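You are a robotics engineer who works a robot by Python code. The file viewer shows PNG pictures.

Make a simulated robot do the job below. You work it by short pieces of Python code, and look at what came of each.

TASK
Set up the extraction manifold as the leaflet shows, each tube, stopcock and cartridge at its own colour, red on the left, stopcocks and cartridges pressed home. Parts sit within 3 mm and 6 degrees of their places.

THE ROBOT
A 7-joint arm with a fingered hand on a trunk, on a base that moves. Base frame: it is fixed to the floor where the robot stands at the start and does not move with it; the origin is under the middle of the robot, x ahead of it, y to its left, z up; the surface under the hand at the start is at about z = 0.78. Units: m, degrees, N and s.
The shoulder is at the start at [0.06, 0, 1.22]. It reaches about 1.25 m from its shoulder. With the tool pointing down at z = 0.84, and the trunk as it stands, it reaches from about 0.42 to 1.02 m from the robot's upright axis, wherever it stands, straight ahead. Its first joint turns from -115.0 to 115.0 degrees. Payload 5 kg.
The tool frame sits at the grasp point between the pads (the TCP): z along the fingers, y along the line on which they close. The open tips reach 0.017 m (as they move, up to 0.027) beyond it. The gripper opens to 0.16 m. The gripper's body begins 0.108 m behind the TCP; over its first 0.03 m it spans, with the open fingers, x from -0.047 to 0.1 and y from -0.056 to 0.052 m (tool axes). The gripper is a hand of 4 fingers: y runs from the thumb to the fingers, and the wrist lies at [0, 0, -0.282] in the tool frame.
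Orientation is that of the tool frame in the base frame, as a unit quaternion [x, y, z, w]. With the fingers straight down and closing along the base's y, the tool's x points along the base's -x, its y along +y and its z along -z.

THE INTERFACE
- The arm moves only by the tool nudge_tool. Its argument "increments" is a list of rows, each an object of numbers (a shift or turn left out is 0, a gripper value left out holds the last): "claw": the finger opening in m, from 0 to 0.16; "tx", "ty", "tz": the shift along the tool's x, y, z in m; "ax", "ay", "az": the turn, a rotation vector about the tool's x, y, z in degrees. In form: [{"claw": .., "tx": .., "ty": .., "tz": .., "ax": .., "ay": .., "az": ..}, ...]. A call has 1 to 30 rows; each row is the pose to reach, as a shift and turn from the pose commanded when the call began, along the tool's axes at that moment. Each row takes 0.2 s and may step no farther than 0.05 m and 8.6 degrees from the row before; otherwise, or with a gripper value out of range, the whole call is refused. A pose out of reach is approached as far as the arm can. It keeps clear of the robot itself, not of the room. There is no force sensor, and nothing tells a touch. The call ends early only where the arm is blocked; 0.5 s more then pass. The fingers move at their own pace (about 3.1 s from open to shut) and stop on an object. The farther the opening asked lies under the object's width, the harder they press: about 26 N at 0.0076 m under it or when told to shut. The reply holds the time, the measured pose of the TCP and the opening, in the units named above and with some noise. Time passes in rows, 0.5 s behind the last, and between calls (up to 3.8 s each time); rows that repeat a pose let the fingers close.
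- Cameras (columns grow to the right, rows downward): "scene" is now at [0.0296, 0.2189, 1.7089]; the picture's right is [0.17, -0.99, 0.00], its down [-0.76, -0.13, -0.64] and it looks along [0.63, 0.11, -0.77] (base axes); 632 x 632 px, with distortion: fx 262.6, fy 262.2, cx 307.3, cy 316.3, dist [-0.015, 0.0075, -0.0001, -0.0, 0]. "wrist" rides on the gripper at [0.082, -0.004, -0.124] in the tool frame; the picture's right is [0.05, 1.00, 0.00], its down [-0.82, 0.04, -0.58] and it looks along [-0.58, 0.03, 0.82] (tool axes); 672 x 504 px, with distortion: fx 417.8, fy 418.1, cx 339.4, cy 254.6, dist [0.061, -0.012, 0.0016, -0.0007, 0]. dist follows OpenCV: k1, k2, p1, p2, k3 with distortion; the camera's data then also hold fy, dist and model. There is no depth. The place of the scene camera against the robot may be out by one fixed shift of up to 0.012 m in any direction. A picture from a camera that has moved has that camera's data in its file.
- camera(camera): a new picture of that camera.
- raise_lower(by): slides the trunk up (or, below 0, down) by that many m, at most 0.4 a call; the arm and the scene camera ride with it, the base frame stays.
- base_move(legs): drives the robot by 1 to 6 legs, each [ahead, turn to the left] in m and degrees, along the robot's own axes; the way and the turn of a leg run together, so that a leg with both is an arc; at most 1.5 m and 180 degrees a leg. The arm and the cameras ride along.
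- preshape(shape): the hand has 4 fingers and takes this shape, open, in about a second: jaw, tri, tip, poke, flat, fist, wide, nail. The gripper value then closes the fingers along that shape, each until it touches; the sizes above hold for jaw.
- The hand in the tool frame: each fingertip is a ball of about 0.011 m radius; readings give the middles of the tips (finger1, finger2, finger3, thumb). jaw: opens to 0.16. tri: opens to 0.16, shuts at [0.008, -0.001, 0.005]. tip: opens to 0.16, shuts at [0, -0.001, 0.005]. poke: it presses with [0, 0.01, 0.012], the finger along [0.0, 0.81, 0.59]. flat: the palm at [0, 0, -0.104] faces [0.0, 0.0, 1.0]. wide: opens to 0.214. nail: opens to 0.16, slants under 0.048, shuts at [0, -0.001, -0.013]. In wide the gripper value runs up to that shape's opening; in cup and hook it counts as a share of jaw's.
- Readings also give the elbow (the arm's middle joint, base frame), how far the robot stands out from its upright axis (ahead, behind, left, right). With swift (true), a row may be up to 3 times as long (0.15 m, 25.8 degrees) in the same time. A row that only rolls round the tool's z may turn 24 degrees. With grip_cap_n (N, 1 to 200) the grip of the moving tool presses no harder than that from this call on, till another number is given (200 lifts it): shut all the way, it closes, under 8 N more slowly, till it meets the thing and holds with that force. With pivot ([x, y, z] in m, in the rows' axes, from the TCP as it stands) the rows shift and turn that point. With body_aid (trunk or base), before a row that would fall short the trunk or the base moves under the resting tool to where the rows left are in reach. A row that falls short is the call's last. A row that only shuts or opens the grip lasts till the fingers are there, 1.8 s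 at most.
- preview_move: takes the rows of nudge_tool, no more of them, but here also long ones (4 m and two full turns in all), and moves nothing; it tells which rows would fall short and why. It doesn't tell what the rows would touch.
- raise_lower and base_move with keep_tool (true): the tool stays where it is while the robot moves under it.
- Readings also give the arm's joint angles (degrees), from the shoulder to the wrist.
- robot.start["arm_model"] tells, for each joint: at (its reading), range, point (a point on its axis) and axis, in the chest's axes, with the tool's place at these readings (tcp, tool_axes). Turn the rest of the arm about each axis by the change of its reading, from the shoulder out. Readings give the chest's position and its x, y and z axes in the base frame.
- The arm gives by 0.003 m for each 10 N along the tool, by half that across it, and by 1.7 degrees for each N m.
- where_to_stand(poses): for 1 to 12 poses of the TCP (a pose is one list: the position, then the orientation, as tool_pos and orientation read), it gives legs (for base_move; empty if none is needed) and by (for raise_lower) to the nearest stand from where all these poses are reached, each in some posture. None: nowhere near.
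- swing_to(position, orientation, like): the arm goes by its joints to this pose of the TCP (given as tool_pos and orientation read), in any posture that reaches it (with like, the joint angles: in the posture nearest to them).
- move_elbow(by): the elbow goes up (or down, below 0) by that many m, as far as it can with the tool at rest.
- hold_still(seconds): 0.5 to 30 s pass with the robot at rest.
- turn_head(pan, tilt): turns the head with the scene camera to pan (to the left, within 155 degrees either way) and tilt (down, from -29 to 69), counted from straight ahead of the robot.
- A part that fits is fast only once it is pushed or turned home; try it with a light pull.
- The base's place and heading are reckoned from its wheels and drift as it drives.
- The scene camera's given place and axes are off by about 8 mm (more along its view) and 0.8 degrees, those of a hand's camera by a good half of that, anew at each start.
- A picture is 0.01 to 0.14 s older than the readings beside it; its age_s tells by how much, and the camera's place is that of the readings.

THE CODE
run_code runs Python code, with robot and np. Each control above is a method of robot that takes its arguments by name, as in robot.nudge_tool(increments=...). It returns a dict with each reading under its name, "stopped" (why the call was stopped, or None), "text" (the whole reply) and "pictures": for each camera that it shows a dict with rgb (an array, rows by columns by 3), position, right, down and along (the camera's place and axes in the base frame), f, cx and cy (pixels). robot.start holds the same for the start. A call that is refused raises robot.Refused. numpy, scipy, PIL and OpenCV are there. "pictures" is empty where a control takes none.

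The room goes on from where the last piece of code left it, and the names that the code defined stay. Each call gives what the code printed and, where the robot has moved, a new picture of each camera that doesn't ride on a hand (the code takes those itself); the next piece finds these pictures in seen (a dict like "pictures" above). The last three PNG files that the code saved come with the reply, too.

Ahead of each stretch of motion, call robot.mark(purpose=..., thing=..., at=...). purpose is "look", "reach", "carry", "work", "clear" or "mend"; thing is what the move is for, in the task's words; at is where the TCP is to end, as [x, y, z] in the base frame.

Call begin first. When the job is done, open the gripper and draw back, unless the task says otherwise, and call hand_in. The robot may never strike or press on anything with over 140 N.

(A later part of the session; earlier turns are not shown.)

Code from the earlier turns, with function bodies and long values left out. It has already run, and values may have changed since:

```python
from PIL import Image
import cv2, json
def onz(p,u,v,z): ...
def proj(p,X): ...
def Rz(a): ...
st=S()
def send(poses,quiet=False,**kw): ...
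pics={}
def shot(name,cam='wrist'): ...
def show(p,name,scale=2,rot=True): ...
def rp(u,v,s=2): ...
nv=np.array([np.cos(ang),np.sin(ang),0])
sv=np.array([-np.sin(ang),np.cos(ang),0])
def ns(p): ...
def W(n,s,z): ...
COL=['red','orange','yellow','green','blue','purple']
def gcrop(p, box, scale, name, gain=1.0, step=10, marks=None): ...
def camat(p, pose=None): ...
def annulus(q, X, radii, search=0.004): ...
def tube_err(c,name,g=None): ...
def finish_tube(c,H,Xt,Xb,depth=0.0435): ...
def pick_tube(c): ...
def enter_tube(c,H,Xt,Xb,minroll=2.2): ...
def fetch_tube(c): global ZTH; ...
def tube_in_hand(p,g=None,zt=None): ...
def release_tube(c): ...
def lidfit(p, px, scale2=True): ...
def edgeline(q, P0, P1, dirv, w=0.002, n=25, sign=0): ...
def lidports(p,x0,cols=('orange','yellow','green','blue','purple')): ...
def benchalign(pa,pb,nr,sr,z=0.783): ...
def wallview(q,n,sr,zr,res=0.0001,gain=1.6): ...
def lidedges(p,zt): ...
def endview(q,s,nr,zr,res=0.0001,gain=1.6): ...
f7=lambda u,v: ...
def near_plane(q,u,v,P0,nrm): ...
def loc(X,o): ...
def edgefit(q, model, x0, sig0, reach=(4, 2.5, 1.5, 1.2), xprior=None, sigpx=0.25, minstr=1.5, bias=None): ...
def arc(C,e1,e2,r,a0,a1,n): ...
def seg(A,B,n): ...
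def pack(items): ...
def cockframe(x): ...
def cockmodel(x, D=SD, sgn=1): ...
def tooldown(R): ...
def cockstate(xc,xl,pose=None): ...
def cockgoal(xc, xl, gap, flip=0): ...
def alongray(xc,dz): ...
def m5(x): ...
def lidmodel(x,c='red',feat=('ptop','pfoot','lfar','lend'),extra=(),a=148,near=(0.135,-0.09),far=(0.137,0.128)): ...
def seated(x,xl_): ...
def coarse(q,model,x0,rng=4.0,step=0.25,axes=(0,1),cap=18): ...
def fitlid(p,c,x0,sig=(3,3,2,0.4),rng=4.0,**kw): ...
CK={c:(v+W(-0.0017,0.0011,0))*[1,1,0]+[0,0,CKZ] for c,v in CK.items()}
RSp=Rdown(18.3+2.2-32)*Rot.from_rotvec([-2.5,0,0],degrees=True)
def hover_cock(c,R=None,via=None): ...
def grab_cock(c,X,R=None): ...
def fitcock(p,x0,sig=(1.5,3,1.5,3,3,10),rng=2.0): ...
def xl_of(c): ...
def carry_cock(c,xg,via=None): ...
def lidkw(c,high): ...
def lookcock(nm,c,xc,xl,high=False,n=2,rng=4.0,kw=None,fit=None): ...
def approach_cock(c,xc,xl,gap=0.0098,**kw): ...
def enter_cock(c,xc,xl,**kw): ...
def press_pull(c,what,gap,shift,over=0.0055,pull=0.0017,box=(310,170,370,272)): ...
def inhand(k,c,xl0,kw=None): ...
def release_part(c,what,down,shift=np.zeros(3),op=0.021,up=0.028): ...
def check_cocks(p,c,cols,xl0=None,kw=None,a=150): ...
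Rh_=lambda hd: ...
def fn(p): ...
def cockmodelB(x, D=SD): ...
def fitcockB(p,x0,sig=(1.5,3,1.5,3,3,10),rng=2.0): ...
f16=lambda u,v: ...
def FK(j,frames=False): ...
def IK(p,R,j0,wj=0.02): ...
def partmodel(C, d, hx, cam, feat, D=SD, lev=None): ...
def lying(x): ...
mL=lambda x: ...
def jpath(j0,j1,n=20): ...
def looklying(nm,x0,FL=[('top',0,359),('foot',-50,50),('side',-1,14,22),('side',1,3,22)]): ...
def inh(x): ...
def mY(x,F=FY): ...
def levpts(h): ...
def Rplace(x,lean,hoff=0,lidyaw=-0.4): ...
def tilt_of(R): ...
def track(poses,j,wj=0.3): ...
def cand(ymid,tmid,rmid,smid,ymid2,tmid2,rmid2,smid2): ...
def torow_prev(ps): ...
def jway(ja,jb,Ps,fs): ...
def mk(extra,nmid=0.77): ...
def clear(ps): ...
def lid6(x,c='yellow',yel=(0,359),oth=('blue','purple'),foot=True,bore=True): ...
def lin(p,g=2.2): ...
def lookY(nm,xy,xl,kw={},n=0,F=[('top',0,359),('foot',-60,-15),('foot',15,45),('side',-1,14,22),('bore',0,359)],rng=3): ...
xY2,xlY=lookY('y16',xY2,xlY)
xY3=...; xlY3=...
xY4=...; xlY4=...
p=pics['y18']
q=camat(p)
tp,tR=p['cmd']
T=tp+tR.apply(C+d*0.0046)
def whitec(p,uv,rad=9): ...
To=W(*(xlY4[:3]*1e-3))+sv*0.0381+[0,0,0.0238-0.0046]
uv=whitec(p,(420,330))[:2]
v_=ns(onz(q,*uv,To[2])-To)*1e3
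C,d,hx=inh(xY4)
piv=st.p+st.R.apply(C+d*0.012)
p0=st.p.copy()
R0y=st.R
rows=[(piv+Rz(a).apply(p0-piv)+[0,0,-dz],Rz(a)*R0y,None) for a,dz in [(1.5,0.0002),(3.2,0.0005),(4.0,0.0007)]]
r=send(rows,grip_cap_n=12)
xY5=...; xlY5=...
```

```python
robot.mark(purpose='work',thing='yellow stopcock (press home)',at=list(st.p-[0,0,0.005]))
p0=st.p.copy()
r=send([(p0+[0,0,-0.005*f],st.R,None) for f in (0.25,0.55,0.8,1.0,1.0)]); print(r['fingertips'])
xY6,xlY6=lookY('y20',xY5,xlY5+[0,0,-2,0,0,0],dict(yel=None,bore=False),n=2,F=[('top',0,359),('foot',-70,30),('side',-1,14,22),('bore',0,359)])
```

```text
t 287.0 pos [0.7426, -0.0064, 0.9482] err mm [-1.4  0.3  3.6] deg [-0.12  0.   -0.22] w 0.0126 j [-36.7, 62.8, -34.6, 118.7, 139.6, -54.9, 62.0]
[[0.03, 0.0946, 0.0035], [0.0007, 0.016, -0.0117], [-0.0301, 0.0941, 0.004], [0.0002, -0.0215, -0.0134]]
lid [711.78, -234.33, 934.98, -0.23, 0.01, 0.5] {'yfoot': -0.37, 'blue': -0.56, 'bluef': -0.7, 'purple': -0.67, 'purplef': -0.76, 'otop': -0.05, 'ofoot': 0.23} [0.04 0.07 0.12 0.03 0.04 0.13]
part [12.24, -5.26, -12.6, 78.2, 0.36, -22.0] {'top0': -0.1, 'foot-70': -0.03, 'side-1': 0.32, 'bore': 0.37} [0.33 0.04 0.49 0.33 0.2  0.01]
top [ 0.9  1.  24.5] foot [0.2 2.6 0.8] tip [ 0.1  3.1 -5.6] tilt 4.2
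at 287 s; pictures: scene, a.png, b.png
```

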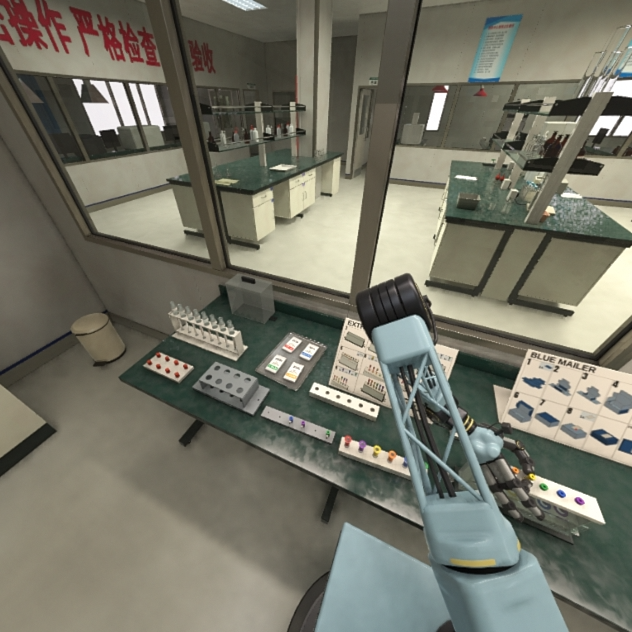

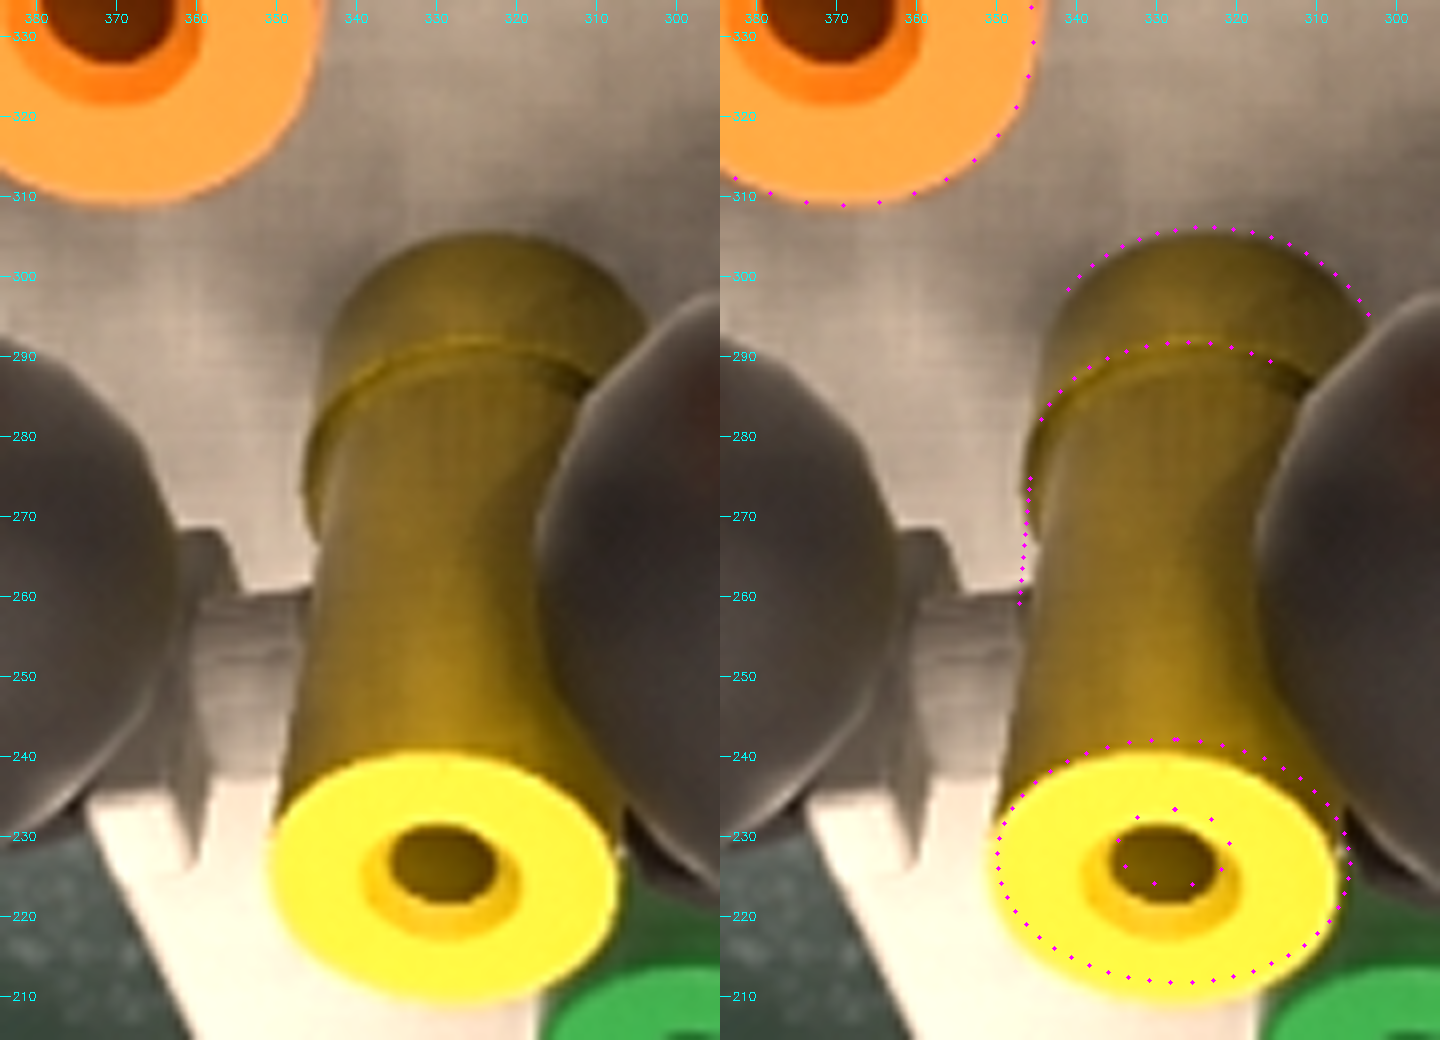

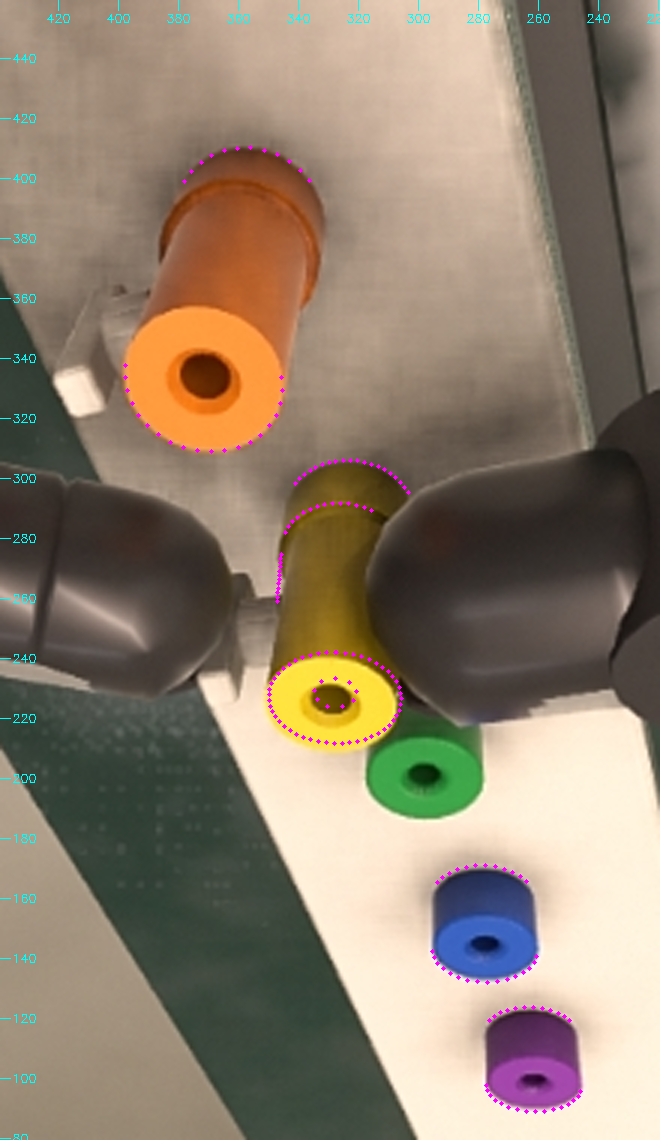

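```python
robot.mark(purpose='work',thing='yellow stopcock (light pull)',at=list(st.p+[0,0,0.007]))
p0=st.p.copy()
r=send([(p0+[0,0,0.007*f],st.R,None) for f in (0.4,0.75,1.0)]); print(r['fingertips'])
shot('y21'); shot('y21')
Image.fromarray(np.hstack([gcrop(pics[k],(295,195,385,335),5,None,1.2) for k in ('y19','y20','y21')])).save('a.png')
Image.fromarray(np.hstack([gcrop(pics[k],(200,60,450,504),2,None,1.2,step=20) for k in ('y19','y20','y21')])).save('b.png')
```

```text
t 287.9 pos [0.7431, -0.0064, 0.9503] err mm [-0.9  0.3 -1.3] deg [ 0.06  0.05 -0.16] w 0.0121 j [-36.7, 62.4, -34.6, 118.8, 139.5, -55.0, 61.8]
[[0.03, 0.0946, 0.0035], [0.0007, 0.016, -0.0117], [-0.0301, 0.0941, 0.004], [0.0002, -0.0215, -0.0134]]
at 288 s; pictures: scene, a.png, b.png
```

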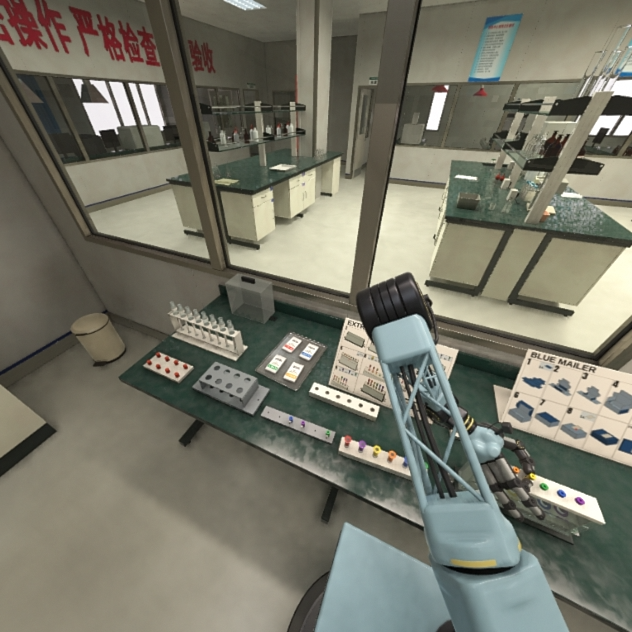

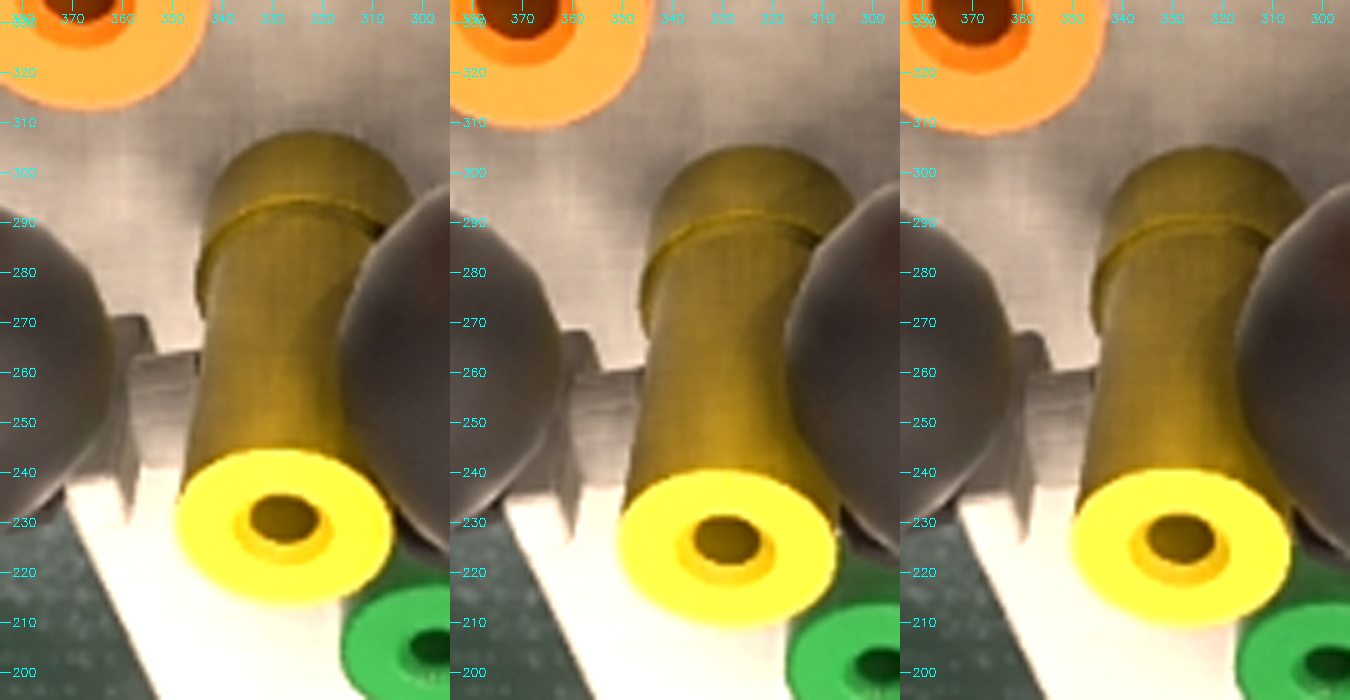

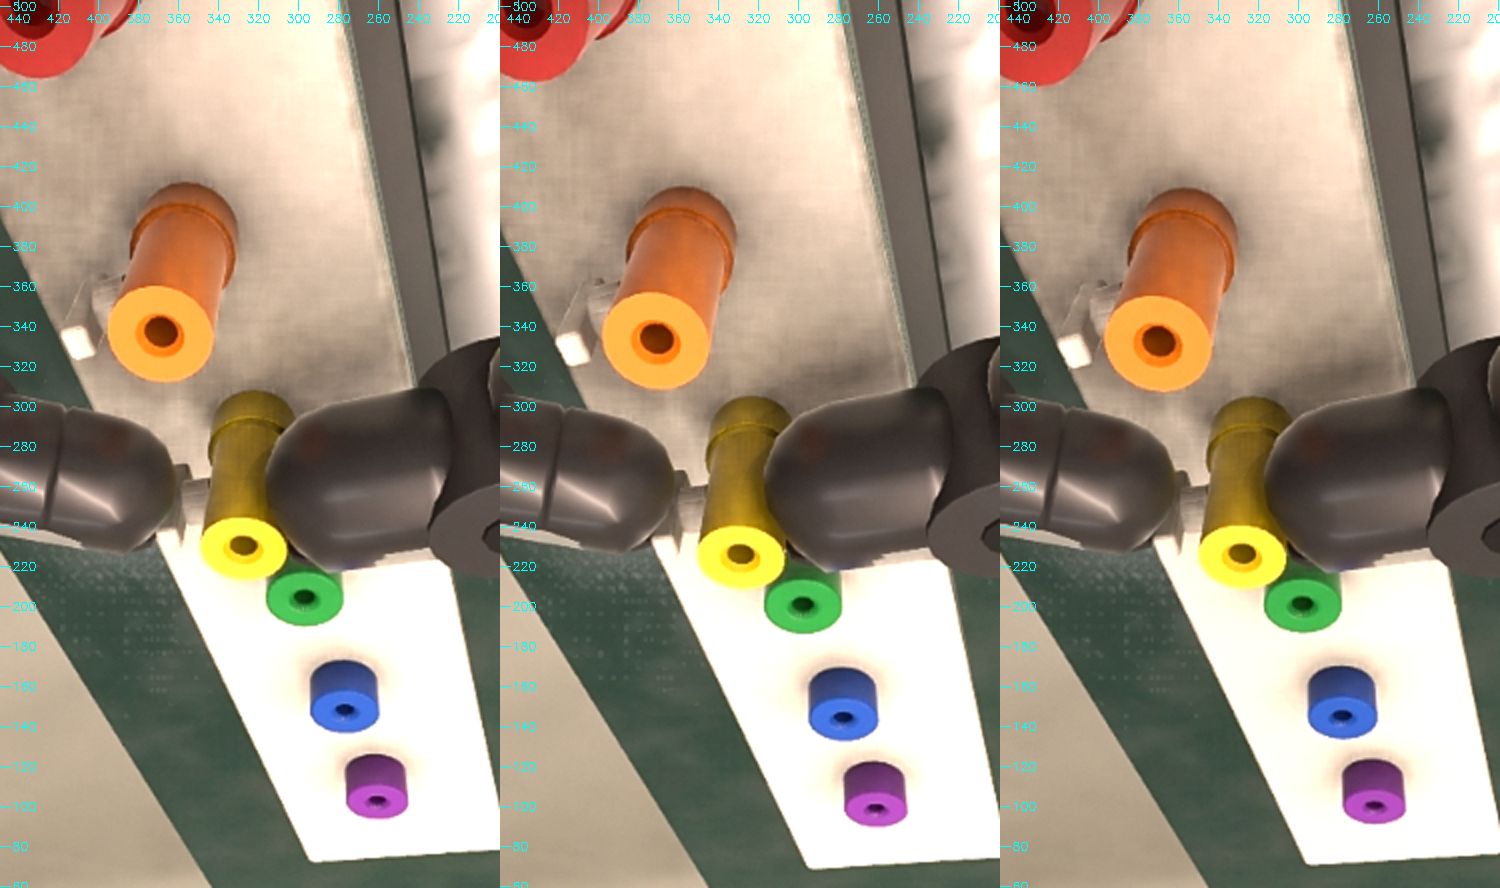

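```python
robot.mark(purpose='clear',thing='yellow stopcock',at=list(st.p+[0,0,0.05]))
p3=st.p+[0,0,-0.0034]
r=send([(p3+[0,0,0.0012],st.R,None),(p3,st.R,None),(p3,st.R,0.020),(p3,st.R,0.030),(p3+[0,0,0.002],st.R,0.038),(p3+[0,0,0.012],st.R,0.042),(p3+[0,0,0.032],st.R,0.046),(p3+[0,0,0.048],st.R,0.05)])
shot('y22'); p=shot('y22'); show(p,'a.png',2,True)
print(r['fingertips'])
```

```text
t 291.1 pos [0.7422, -0.0068, 0.9981] err mm [-1.8 -0.1  1.9] deg [ 0.11  0.1  -0.09] w 0.0497 j [-38.1, 57.4, -36.8, 121.2, 138.2, -56.5, 59.6]
[[0.03, 0.1241, -0.0159], [-0.0001, 0.0363, -0.0103], [-0.0296, 0.125, -0.0153], [-0.0005, -0.0374, -0.0123]]
at 291 s; pictures: scene, a.png
```

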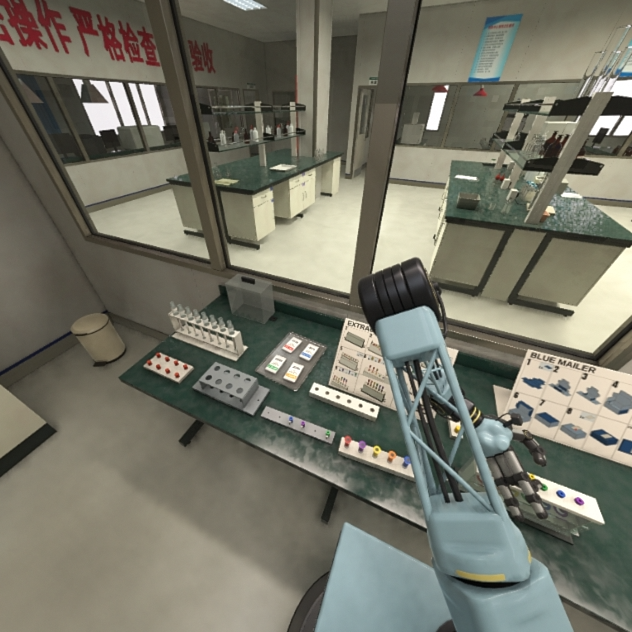

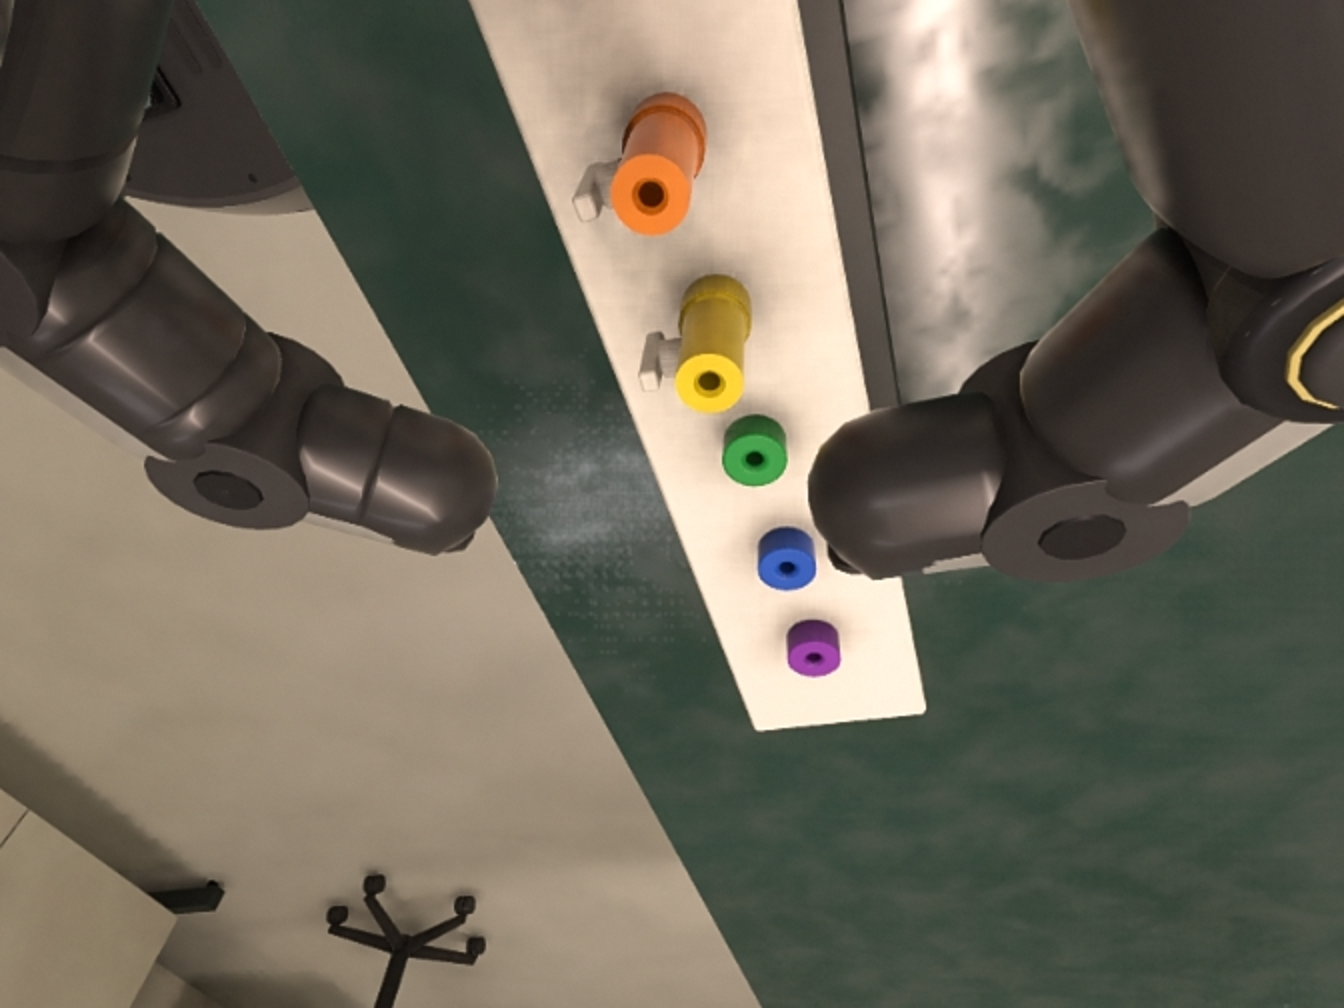

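```python
p=pics['y22']; q=camat(lin(p)); m=lambda x:lid6(x,yel=None,bore=False,oth=('green','blue','purple'))
y=coarse(camat(p),m,xlY,4,0.25); xl,inf,uvl,sd=edgefit(q,m,y,[3,3,3,0.5,0.3,0.3],reach=(3,2,1.5),minstr=0.5); print(xl.round(2),inf)
M=[]
for k,uv0 in [('yellow',rp(649,380)),('orange',rp(586,208))]:
    Cc=W(*(xl[:3]*1e-3))-Rz(xl[3]).apply(sv)*(COL.index(k)-2)*0.0381+[0,0,0.0238]
    T,sc,s_=annulus(camat(p),Cc,[0.00673,0.00308],0.002); uv=whitec(p,uv0,7); L=onz(camat(p),*uv[:2],T[2]-0.0046); v_=ns(L-T)*1e3
    print(k,(ns(T-Cc)*1e3).round(2),round(sc,3),'lever',np.round(uv,1),v_.round(2),np.degrees(np.arctan2(-v_[1],-v_[0])).round(1))
    for h in (-6,0,6):
        M+=[T-[0,0,0.0046]+Rz(h+xl[3]).apply(-nv*a+sv*b) for a in ((0.0107,0.0147) if h==0 else (0.0127,)) for b in ((-0.0024,0.0024) if h==0 else (0,))]
gcrop(p,(290,285,395,465),7,'a.png',1.0,marks=proj(camat(p),M))
print(np.round(IK(CK['green']+[0,0,0.024],RSp,np.array([-60,60,-40,110,60,50,40.]))[0]))
```

```text
[ 7.1318e+02 -2.3410e+02  9.3765e+02 -4.6000e-01 -1.9000e-01  3.0000e-01] {'yfoot': -0.09, 'green': -0.29, 'greenf': -0.45, 'blue': -0.32, 'bluef': -0.52, 'purple': -0.37, 'purplef': -0.57, 'otop': 0.02, 'ofoot': 0.17}
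yellow [0.2 0.1 0. ] 1.008 lever [346.5 310.4 137.1] [-13.    0.   -4.6] -0.0
orange [0.2 0.2 0. ] 1.011 lever [379.2 397.4 136.1] [-13.3  -0.9  -4.6] 3.9
[-44.  42.  -3. 122.  13.  14. -32.]
at 291 s; pictures: a.png
```

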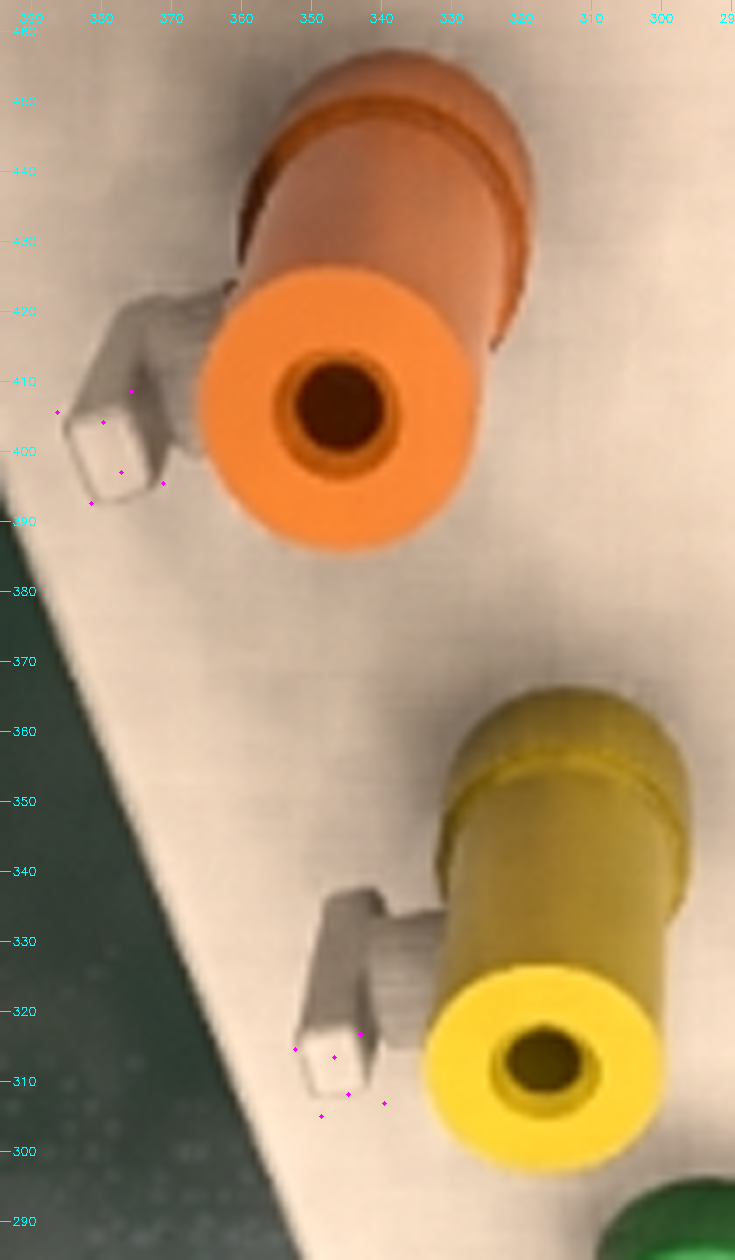

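```python
def leverfit(p,T,h0=0,lidyaw=-0.4,ret=False):
    q=camat(p)
    def m(x):
        e1=Rz(x[0]+lidyaw).apply(-nv); e2=np.cross([0,0,1.],e1); L=T-[0,0,x[1]*1e-3]+e1*x[2]*1e-3; a,b=x[3]*1e-3,x[4]*1e-3
        return pack([('o',seg(L+e1*a-e2*b*.6,L+e1*a+e2*b*.6,8)),('i',seg(L-e1*a-e2*b*.6,L-e1*a+e2*b*.6,8)),('l',seg(L-e1*a*.6-e2*b,L+e1*a*.6-e2*b,8)),('r',seg(L-e1*a*.6+e2*b,L+e1*a*.6+e2*b,8))])
    x,inf,uv,sd=edgefit(q,m,[h0,4.6,12.8,1.85,2.2],[8,0.01,0.5,0.3,0.3],reach=(2,1.5,1.2),minstr=0.8)
    return x,uv
M=[]
for k,h0 in [('yellow',-4),('orange',1)]:
    Cc=W(*(xl[:3]*1e-3))-Rz(xl[3]).apply(sv)*(COL.index(k)-2)*0.0381+[0,0,0.0238]
    T,sc,s_=annulus(camat(p),Cc,[0.00673,0.00308],0.002); x,uv=leverfit(p,T,h0); print(k,x.round(2)); M+=list(uv)
gcrop(p,(325,295,395,425),9,'a.png',1.0,marks=M)
jc=np.array(st.last['joint angles']); GT=np.array([0.0008,0.0004,-0.0005]); tg=CK['green']-RSp.apply(GT)
for like in ([-44,42,-3,122,13,14,-32],[-70,50,-40,125,80,35,-70]):
    jb,e=IK(tg+W(0.004,-0.07,0.095),RSp,np.array(like,float)); print(jb.round(),e)
print(jc)
```

```text
yellow [-5.09  4.6  12.73  1.53  2.02]
orange [ 1.03  4.6  12.73  1.53  2.07]
[-38.  32.  -4. 129.  11.  17. -37.] 0.002363102094939601
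[-73.  43. -46. 129.  65.  34. -84.] 0.0021967839996888355
[-38.1  57.4 -36.8 121.2 138.2 -56.5  59.6]
at 291 s; pictures: a.png
```

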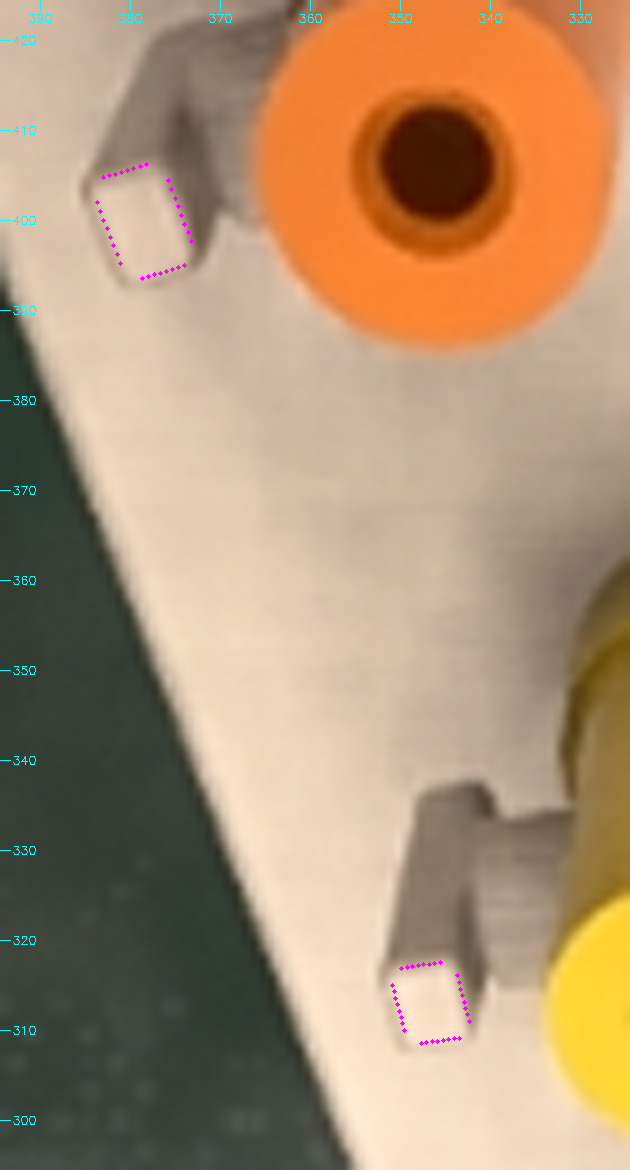

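```python
ims=[]
for k,z0 in [('y18',938.4),('y19',937.9),('y20',935.0),('y21',939.0)]:
    p=pics[k]; q=camat(lin(p)); m=lambda x:lid6(x,yel=None,bore=False,oth=('blue','purple'))
    y=coarse(camat(p),m,np.r_[712,-234,z0,-0.2,0.1,0.4],4,0.25); xk,inf,uvl,sd=edgefit(q,m,y,[3,3,3,0.5,0.5,0.5],reach=(3,2,1.5),minstr=0.5)
    Cc=W(*(xk[:3]*1e-3))+[0,0,0.0238]; T,sc,s_=annulus(camat(p),Cc,[0.00673,0.00308],0.002)
    M=[]
    for h in (-6,0):
        e1=Rz(h+xk[3]).apply(-nv); e2=np.cross([0,0,1.],e1); L=T-[0,0,0.0046]+e1*0.01273
        M+=[L+e1*a-e2*0.00205 for a in np.linspace(-0.0015,0.0015,4)]
    print(k,xk.round(2),(ns(T-Cc)*1e3).round(2),round(sc,3))
    ims.append(gcrop(p,(345,220,380,280),10,None,1.0,marks=proj(camat(p),M)))
Image.fromarray(np.hstack(ims)).save('a.png')
```

```text
y18 [ 7.1173e+02 -2.3350e+02  9.3836e+02 -1.7000e-01  1.2000e-01  3.1000e-01] [-0.6 -1.2  0. ] 0.994
y19 [ 7.1200e+02 -2.3447e+02  9.3791e+02 -1.2000e-01  9.0000e-02  6.6000e-01] [ 0.  -0.5  0. ] 1.006
y20 [ 7.1179e+02 -2.3434e+02  9.3495e+02 -2.3000e-01  0.0000e+00  4.5000e-01] [-0.  -0.4  0. ] 1.006
y21 [ 7.1136e+02 -2.3572e+02  9.4017e+02 -3.0000e-01 -2.0000e-02 -5.0000e-02] [ 0.1 -0.6  0. ] 1.025
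at 291 s; pictures: a.png
```

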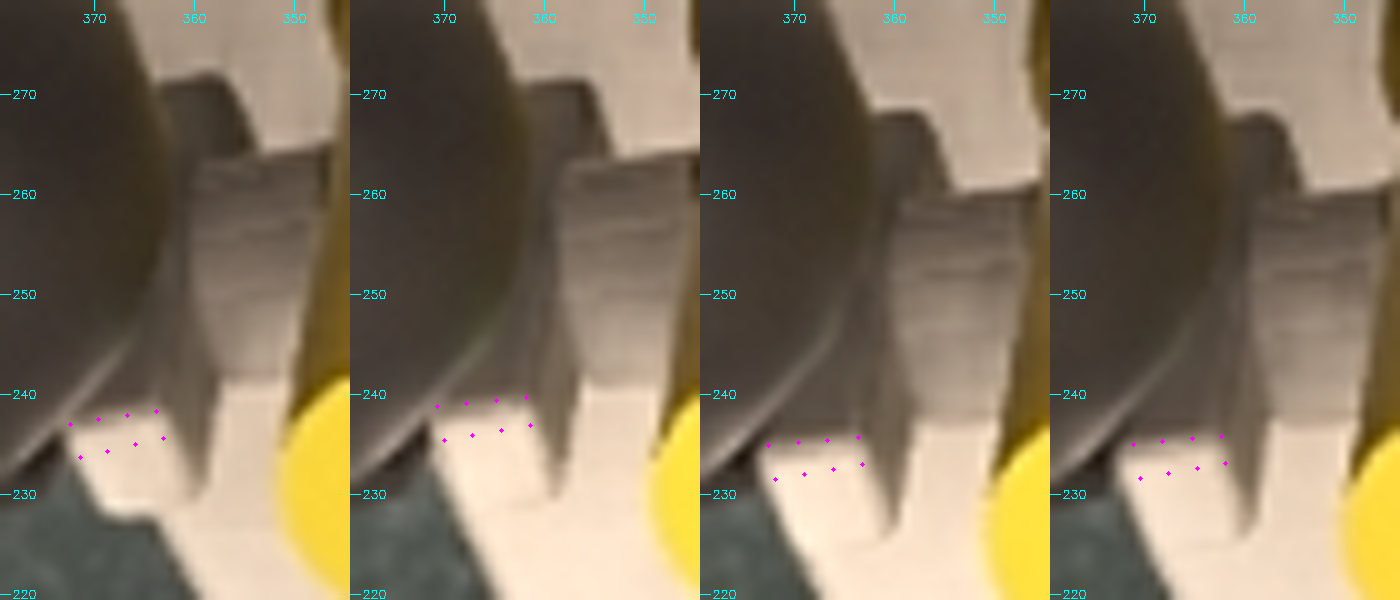

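```python
robot.mark(purpose='mend',thing='yellow stopcock (turn its handle to the front)',at=list(p3))
pg=p3+[0,0,0.0003]
r=send([(pg+[0,0,0.034],st.R,0.046),(pg+[0,0,0.016],st.R,0.042),(pg+[0,0,0.005],st.R,0.038),(pg,st.R,0.034)])
def lookL(nm,z0=937,n=2,xy=(712,-234),h0=-5):
    for _ in range(n): p=shot(nm)
    q=camat(lin(p)); m=lambda x:lid6(x,yel=None,bore=False,oth=('blue','purple'))
    y=coarse(camat(p),m,np.r_[xy,z0,-0.2,0.1,0.4],4,0.25); xk,inf,uvl,sd=edgefit(q,m,y,[3,3,3,0.5,0.5,0.5],reach=(3,2,1.5),minstr=0.5)
    Cc=W(*(xk[:3]*1e-3))+[0,0,0.0238]; T,sc,s_=annulus(camat(p),Cc,[0.00673,0.00308],0.002); M=[]
    for h in (-6,0,6):
        e1=Rz(h+xk[3]).apply(-nv); e2=np.cross([0,0,1.],e1); L=T-[0,0,0.0046]+e1*0.01273
        M+=[L+e1*a-e2*0.00205 for a in np.linspace(-0.0015,0.0015,4)]
    print(nm,xk.round(2).tolist(),(ns(T-Cc)*1e3).round(2),round(sc,3),'top in hand',(st.R.inv().apply(T-st.p)*1e3).round(1))
    gcrop(p,(295,200,395,315),10,'a.png',1.0,marks=proj(camat(p),M)); return xk,T
xk,T=lookL('y23')
```

```text
t 292.4 pos [0.7423, -0.0054, 0.9483] err mm [-1.7  1.3 -0.2] deg [ 0.11  0.1  -0.09] w 0.0349 j [-36.5, 62.7, -34.2, 119.0, 139.3, -54.9, 62.4]
y23 [713.39, -234.7, 938.5, -0.42, -0.15, -0.03] [ 0.1 -0.   0. ] 1.019 top in hand [ 11.5  -6.5 -11.3]
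at 292 s; pictures: scene, a.png
```

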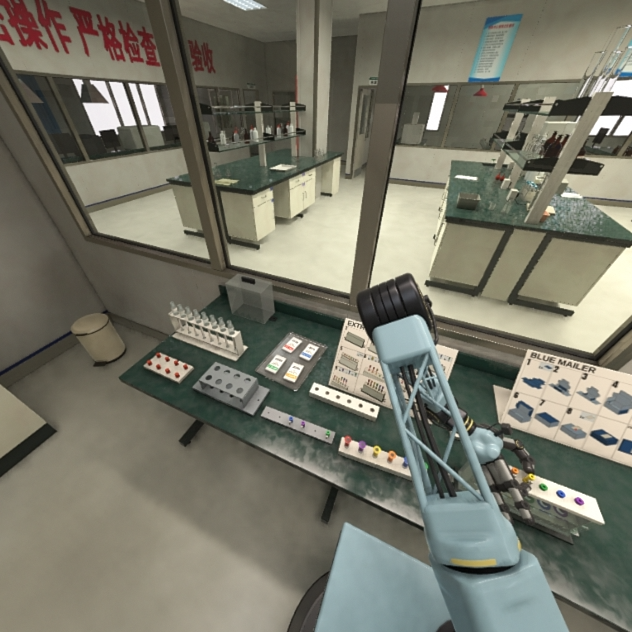

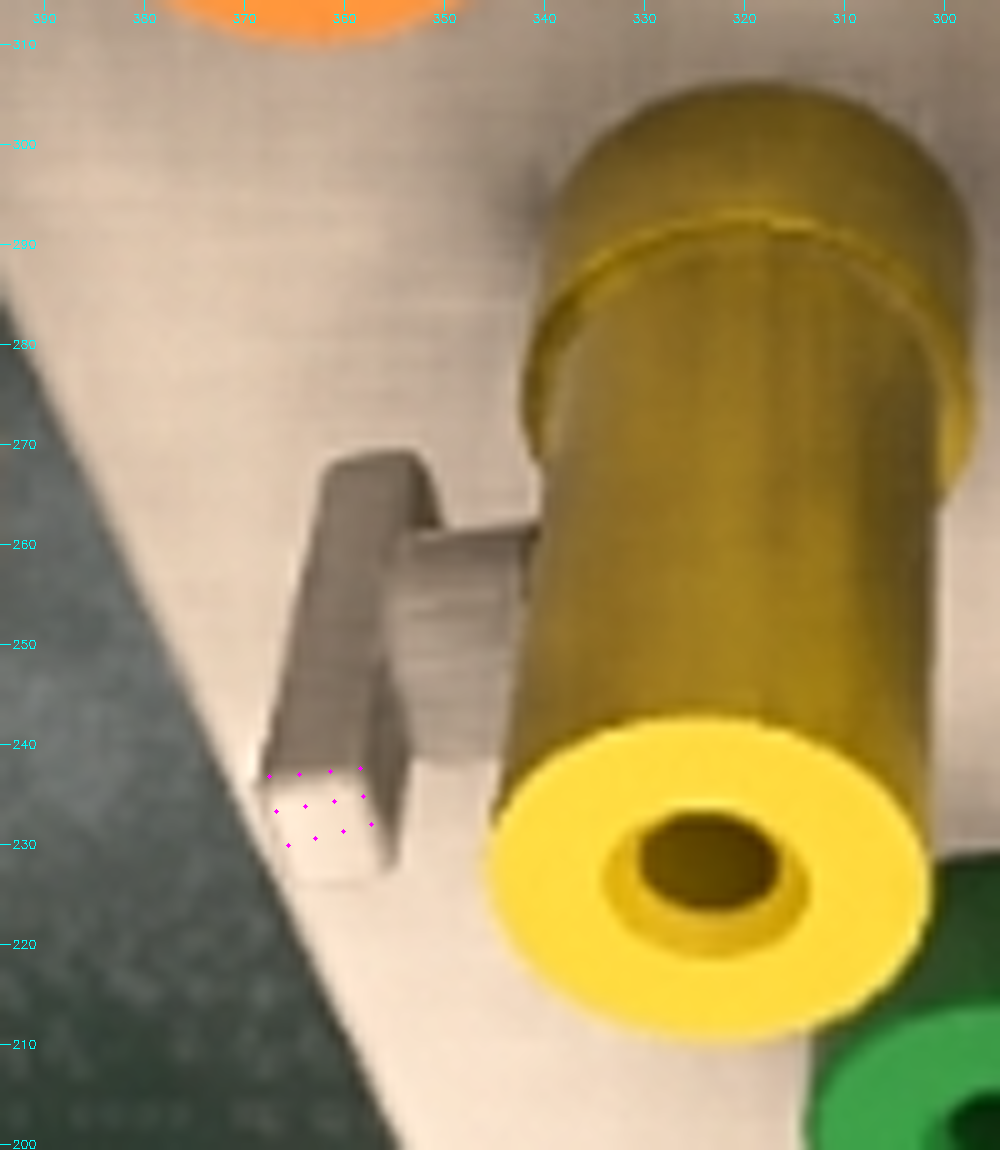

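```python
pg=st.p+st.R.apply([0,-0.0012,0.0003])
r=send([(pg,st.R,0.027),(pg,st.R,0.0)],grip_cap_n=12); print(r['fingertips'])
xk,T=lookL('y24'); im1=np.array(Image.open('a.png'))
def twist(angs,piv,dz=0):
    p0=st.p.copy(); R0y=st.R
    return send([(piv+Rz(a).apply(p0-piv)+[0,0,dz*(i+1)/len(angs)],Rz(a)*R0y,None) for i,a in enumerate(angs)])
r=twist([2,4.5,6],T); print(r['fingertips'])
xk,T=lookL('y25'); Image.fromarray(np.hstack([im1[:,150:900],np.array(Image.open('a.png'))[:,150:900]])).save('a.png')
```

```text
t 294.3 pos [0.744, -0.0061, 0.9486] err mm [-1.2  0.9  0.2] deg [ 0.06  0.05 -0.16] w 0.0148 j [-36.4, 62.7, -34.2, 118.8, 139.2, -54.8, 62.3]
[[0.0301, 0.1142, -0.0062], [-0.0009, 0.0161, -0.012], [-0.03, 0.1178, -0.009], [0.001, -0.0222, -0.0139]]
y24 [711.81, -237.92, 934.76, 0.03, -0.7, -0.28] [0.5 0.9 0. ] 1.057 top in hand [ 8.6 -5.1 -8.1]
t 295.4 pos [0.7429, -0.0069, 0.9486] err mm [-2.9  0.7  0.2] deg [ 0.08 -0.01 -0.38] w 0.0144 j [-40.1, 63.4, -36.2, 122.2, 135.2, -49.9, 64.9]
[[0.03, 0.1168, -0.0084], [-0.0001, 0.016, -0.0129], [-0.0297, 0.1116, -0.0044], [0.001, -0.0222, -0.0139]]
y25 [712.39, -236.33, 937.25, -0.07, -0.47, -0.14] [ 0.1 -0.2  0. ] 1.029 top in hand [10.8 -5.  -9.3]
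at 295 s; pictures: scene, a.png
```

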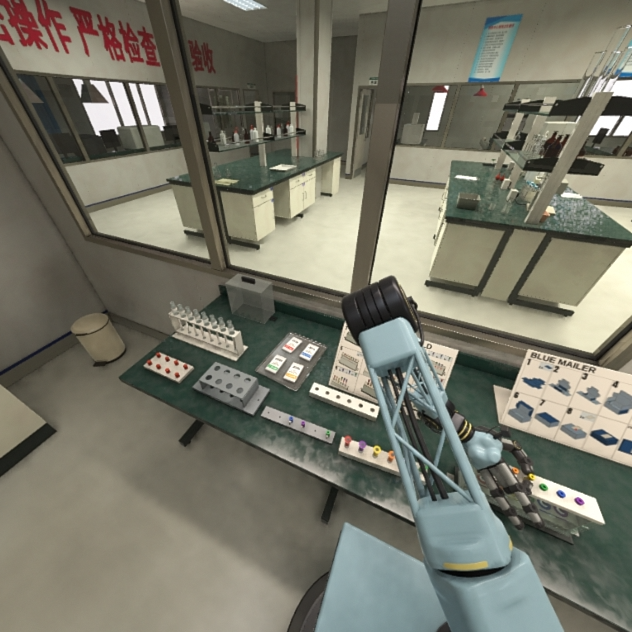

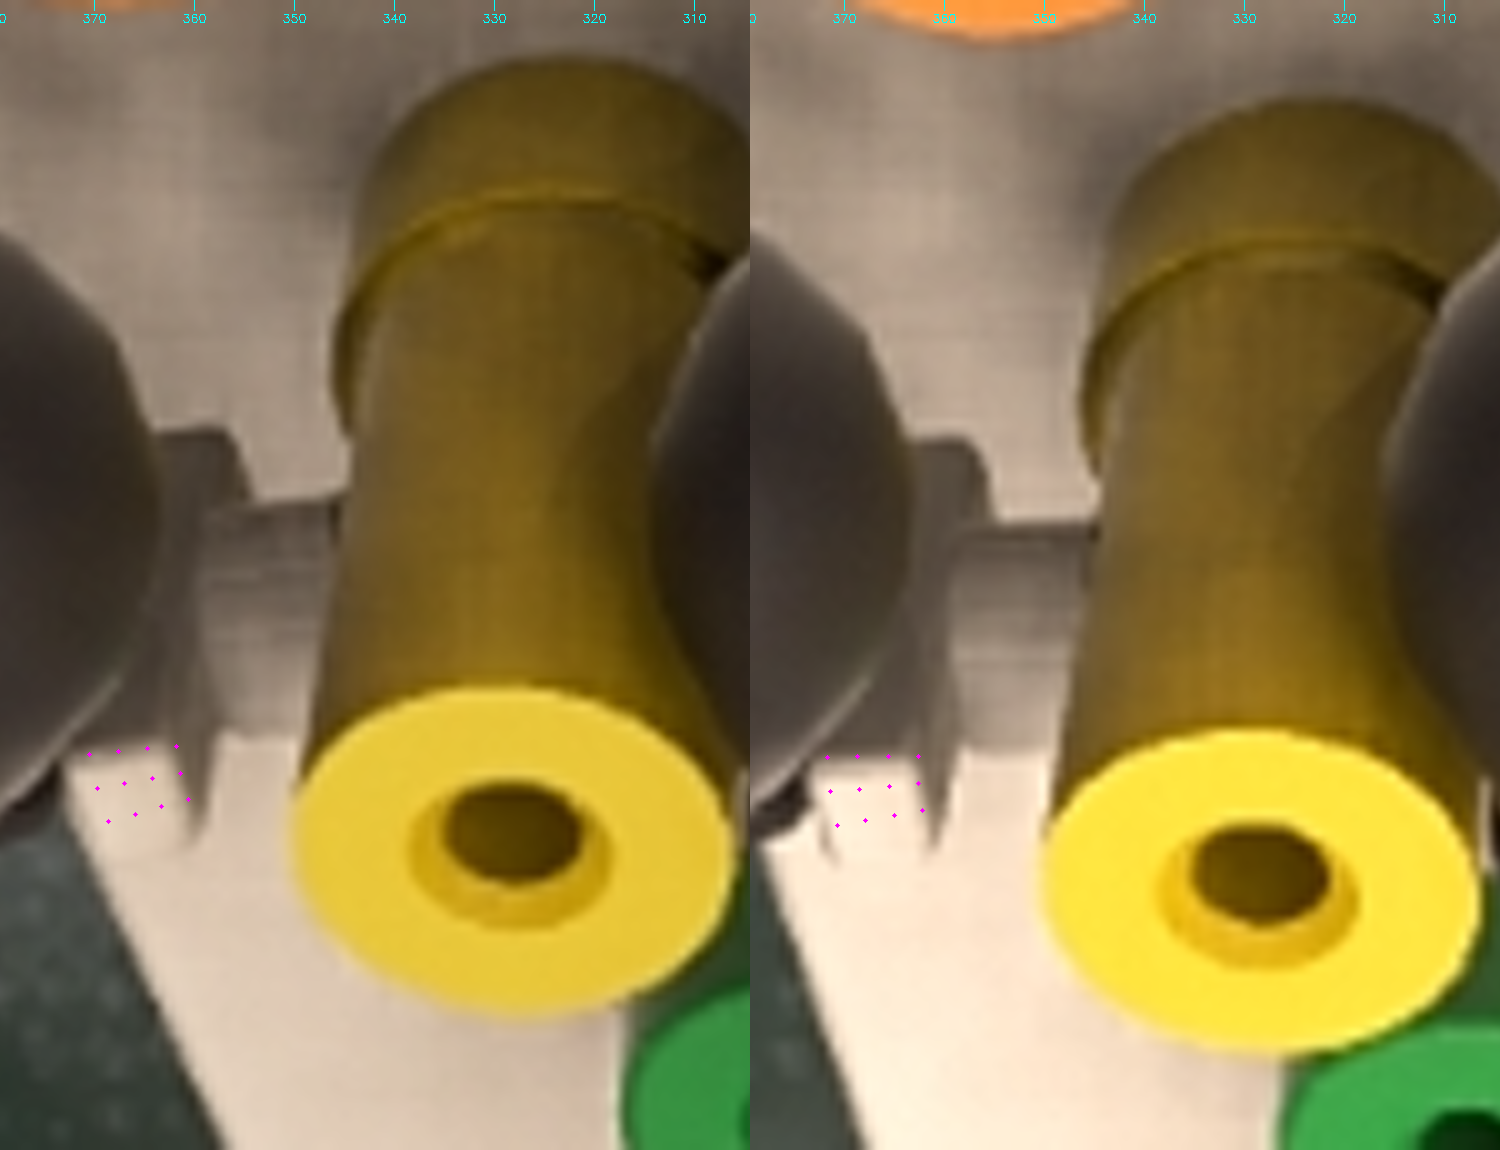

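```python
def lookL(nm,x0,n=2):
    for _ in range(n): p=shot(nm)
    q=camat(lin(p)); m=lambda x:lid6(x,yel=None,bore=False,oth=('blue','purple'))
    best=None
    for dz in (-3,-1.5,0,1.5,3):
        y=coarse(camat(p),m,x0+[0,0,dz,0,0,0],5,0.25); xk,inf,uvl,sd=edgefit(q,m,y,[3,3,3,0.8,0.8,0.8],reach=(4,3,2,1.5),minstr=0.5)
        Cc=W(*(xk[:3]*1e-3))+[0,0,0.0238]; T,sc,s_=annulus(camat(p),Cc,[0.00673,0.00308],0.002)
        e=abs(sc-1.008)*20+np.linalg.norm(T-Cc)*500+abs(inf['otop'] or 1)+abs((inf['ofoot'] or 1)-0.2)
        if best is None or e<best[0]: best=(e,xk,inf,uvl,Cc,T,sc)
    e,xk,inf,uvl,Cc,T,sc=best; M=[]
    for h in (-6,0,6):
        e1=Rz(h+xk[3]).apply(-nv); e2=np.cross([0,0,1.],e1); L=T-[0,0,0.0046]+e1*0.01273
        M+=[L+e1*a-e2*0.00205 for a in np.linspace(-0.0015,0.0015,4)]
    print(nm,xk.round(2).tolist(),(ns(T-Cc)*1e3).round(2),round(sc,3),'top in hand',(p['cmd'][1].inv().apply(T-p['cmd'][0])*1e3).round(1),inf)
    gcrop(p,(295,200,395,315),10,'a.png',1.0,marks=proj(camat(p),M)); gcrop(p,(200,60,450,504),2,'b.png',1.0,step=20,marks=uvl); return xk,T
xk,T=lookL('y25',np.r_[712,-236,938,-0.2,0,0.3],0) if False else (xk,T)
r=send([(st.p,st.R,None)],grip_cap_n=20); print(r['fingertips'])
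r=twist([2.5,5,7],T); print(r['fingertips'])
xk,T=lookL('y26',np.r_[712,-236,938,-0.2,0,0.3])
```

```text
t 296.0 pos [0.7429, -0.0068, 0.9487] err mm [-2.9  0.8  0.3] deg [ 0.08 -0.01 -0.38] w 0.0144 j [-40.1, 63.4, -36.2, 122.2, 135.2, -50.0, 64.9]
[[0.0306, 0.1162, -0.0072], [-0.0003, 0.0156, -0.0115], [-0.0301, 0.1138, -0.0072], [0.001, -0.0222, -0.0139]]
t 297.1 pos [0.7449, -0.0057, 0.9488] err mm [-1.8  2.4  0.4] deg [-0.05 -0.11 -0.44] w 0.0146 j [-44.1, 64.5, -38.4, 126.1, 129.1, -44.2, 69.6]
[[0.0297, 0.1194, -0.0095], [0.0003, 0.0157, -0.0132], [-0.0303, 0.1148, -0.0066], [0.001, -0.0222, -0.0139]]
y26 [712.51, -235.93, 938.77, -0.23, -0.06, 0.61] [ 0.4 -0.1  0. ] 1.01 top in hand [ 12.2  -5.3 -10.2] {'yfoot': -0.82, 'blue': -0.64, 'bluef': -0.73, 'purple': -0.67, 'purplef': -0.63, 'otop': -0.02, 'ofoot': 0.23}
at 297 s; pictures: scene, a.png, b.png
```

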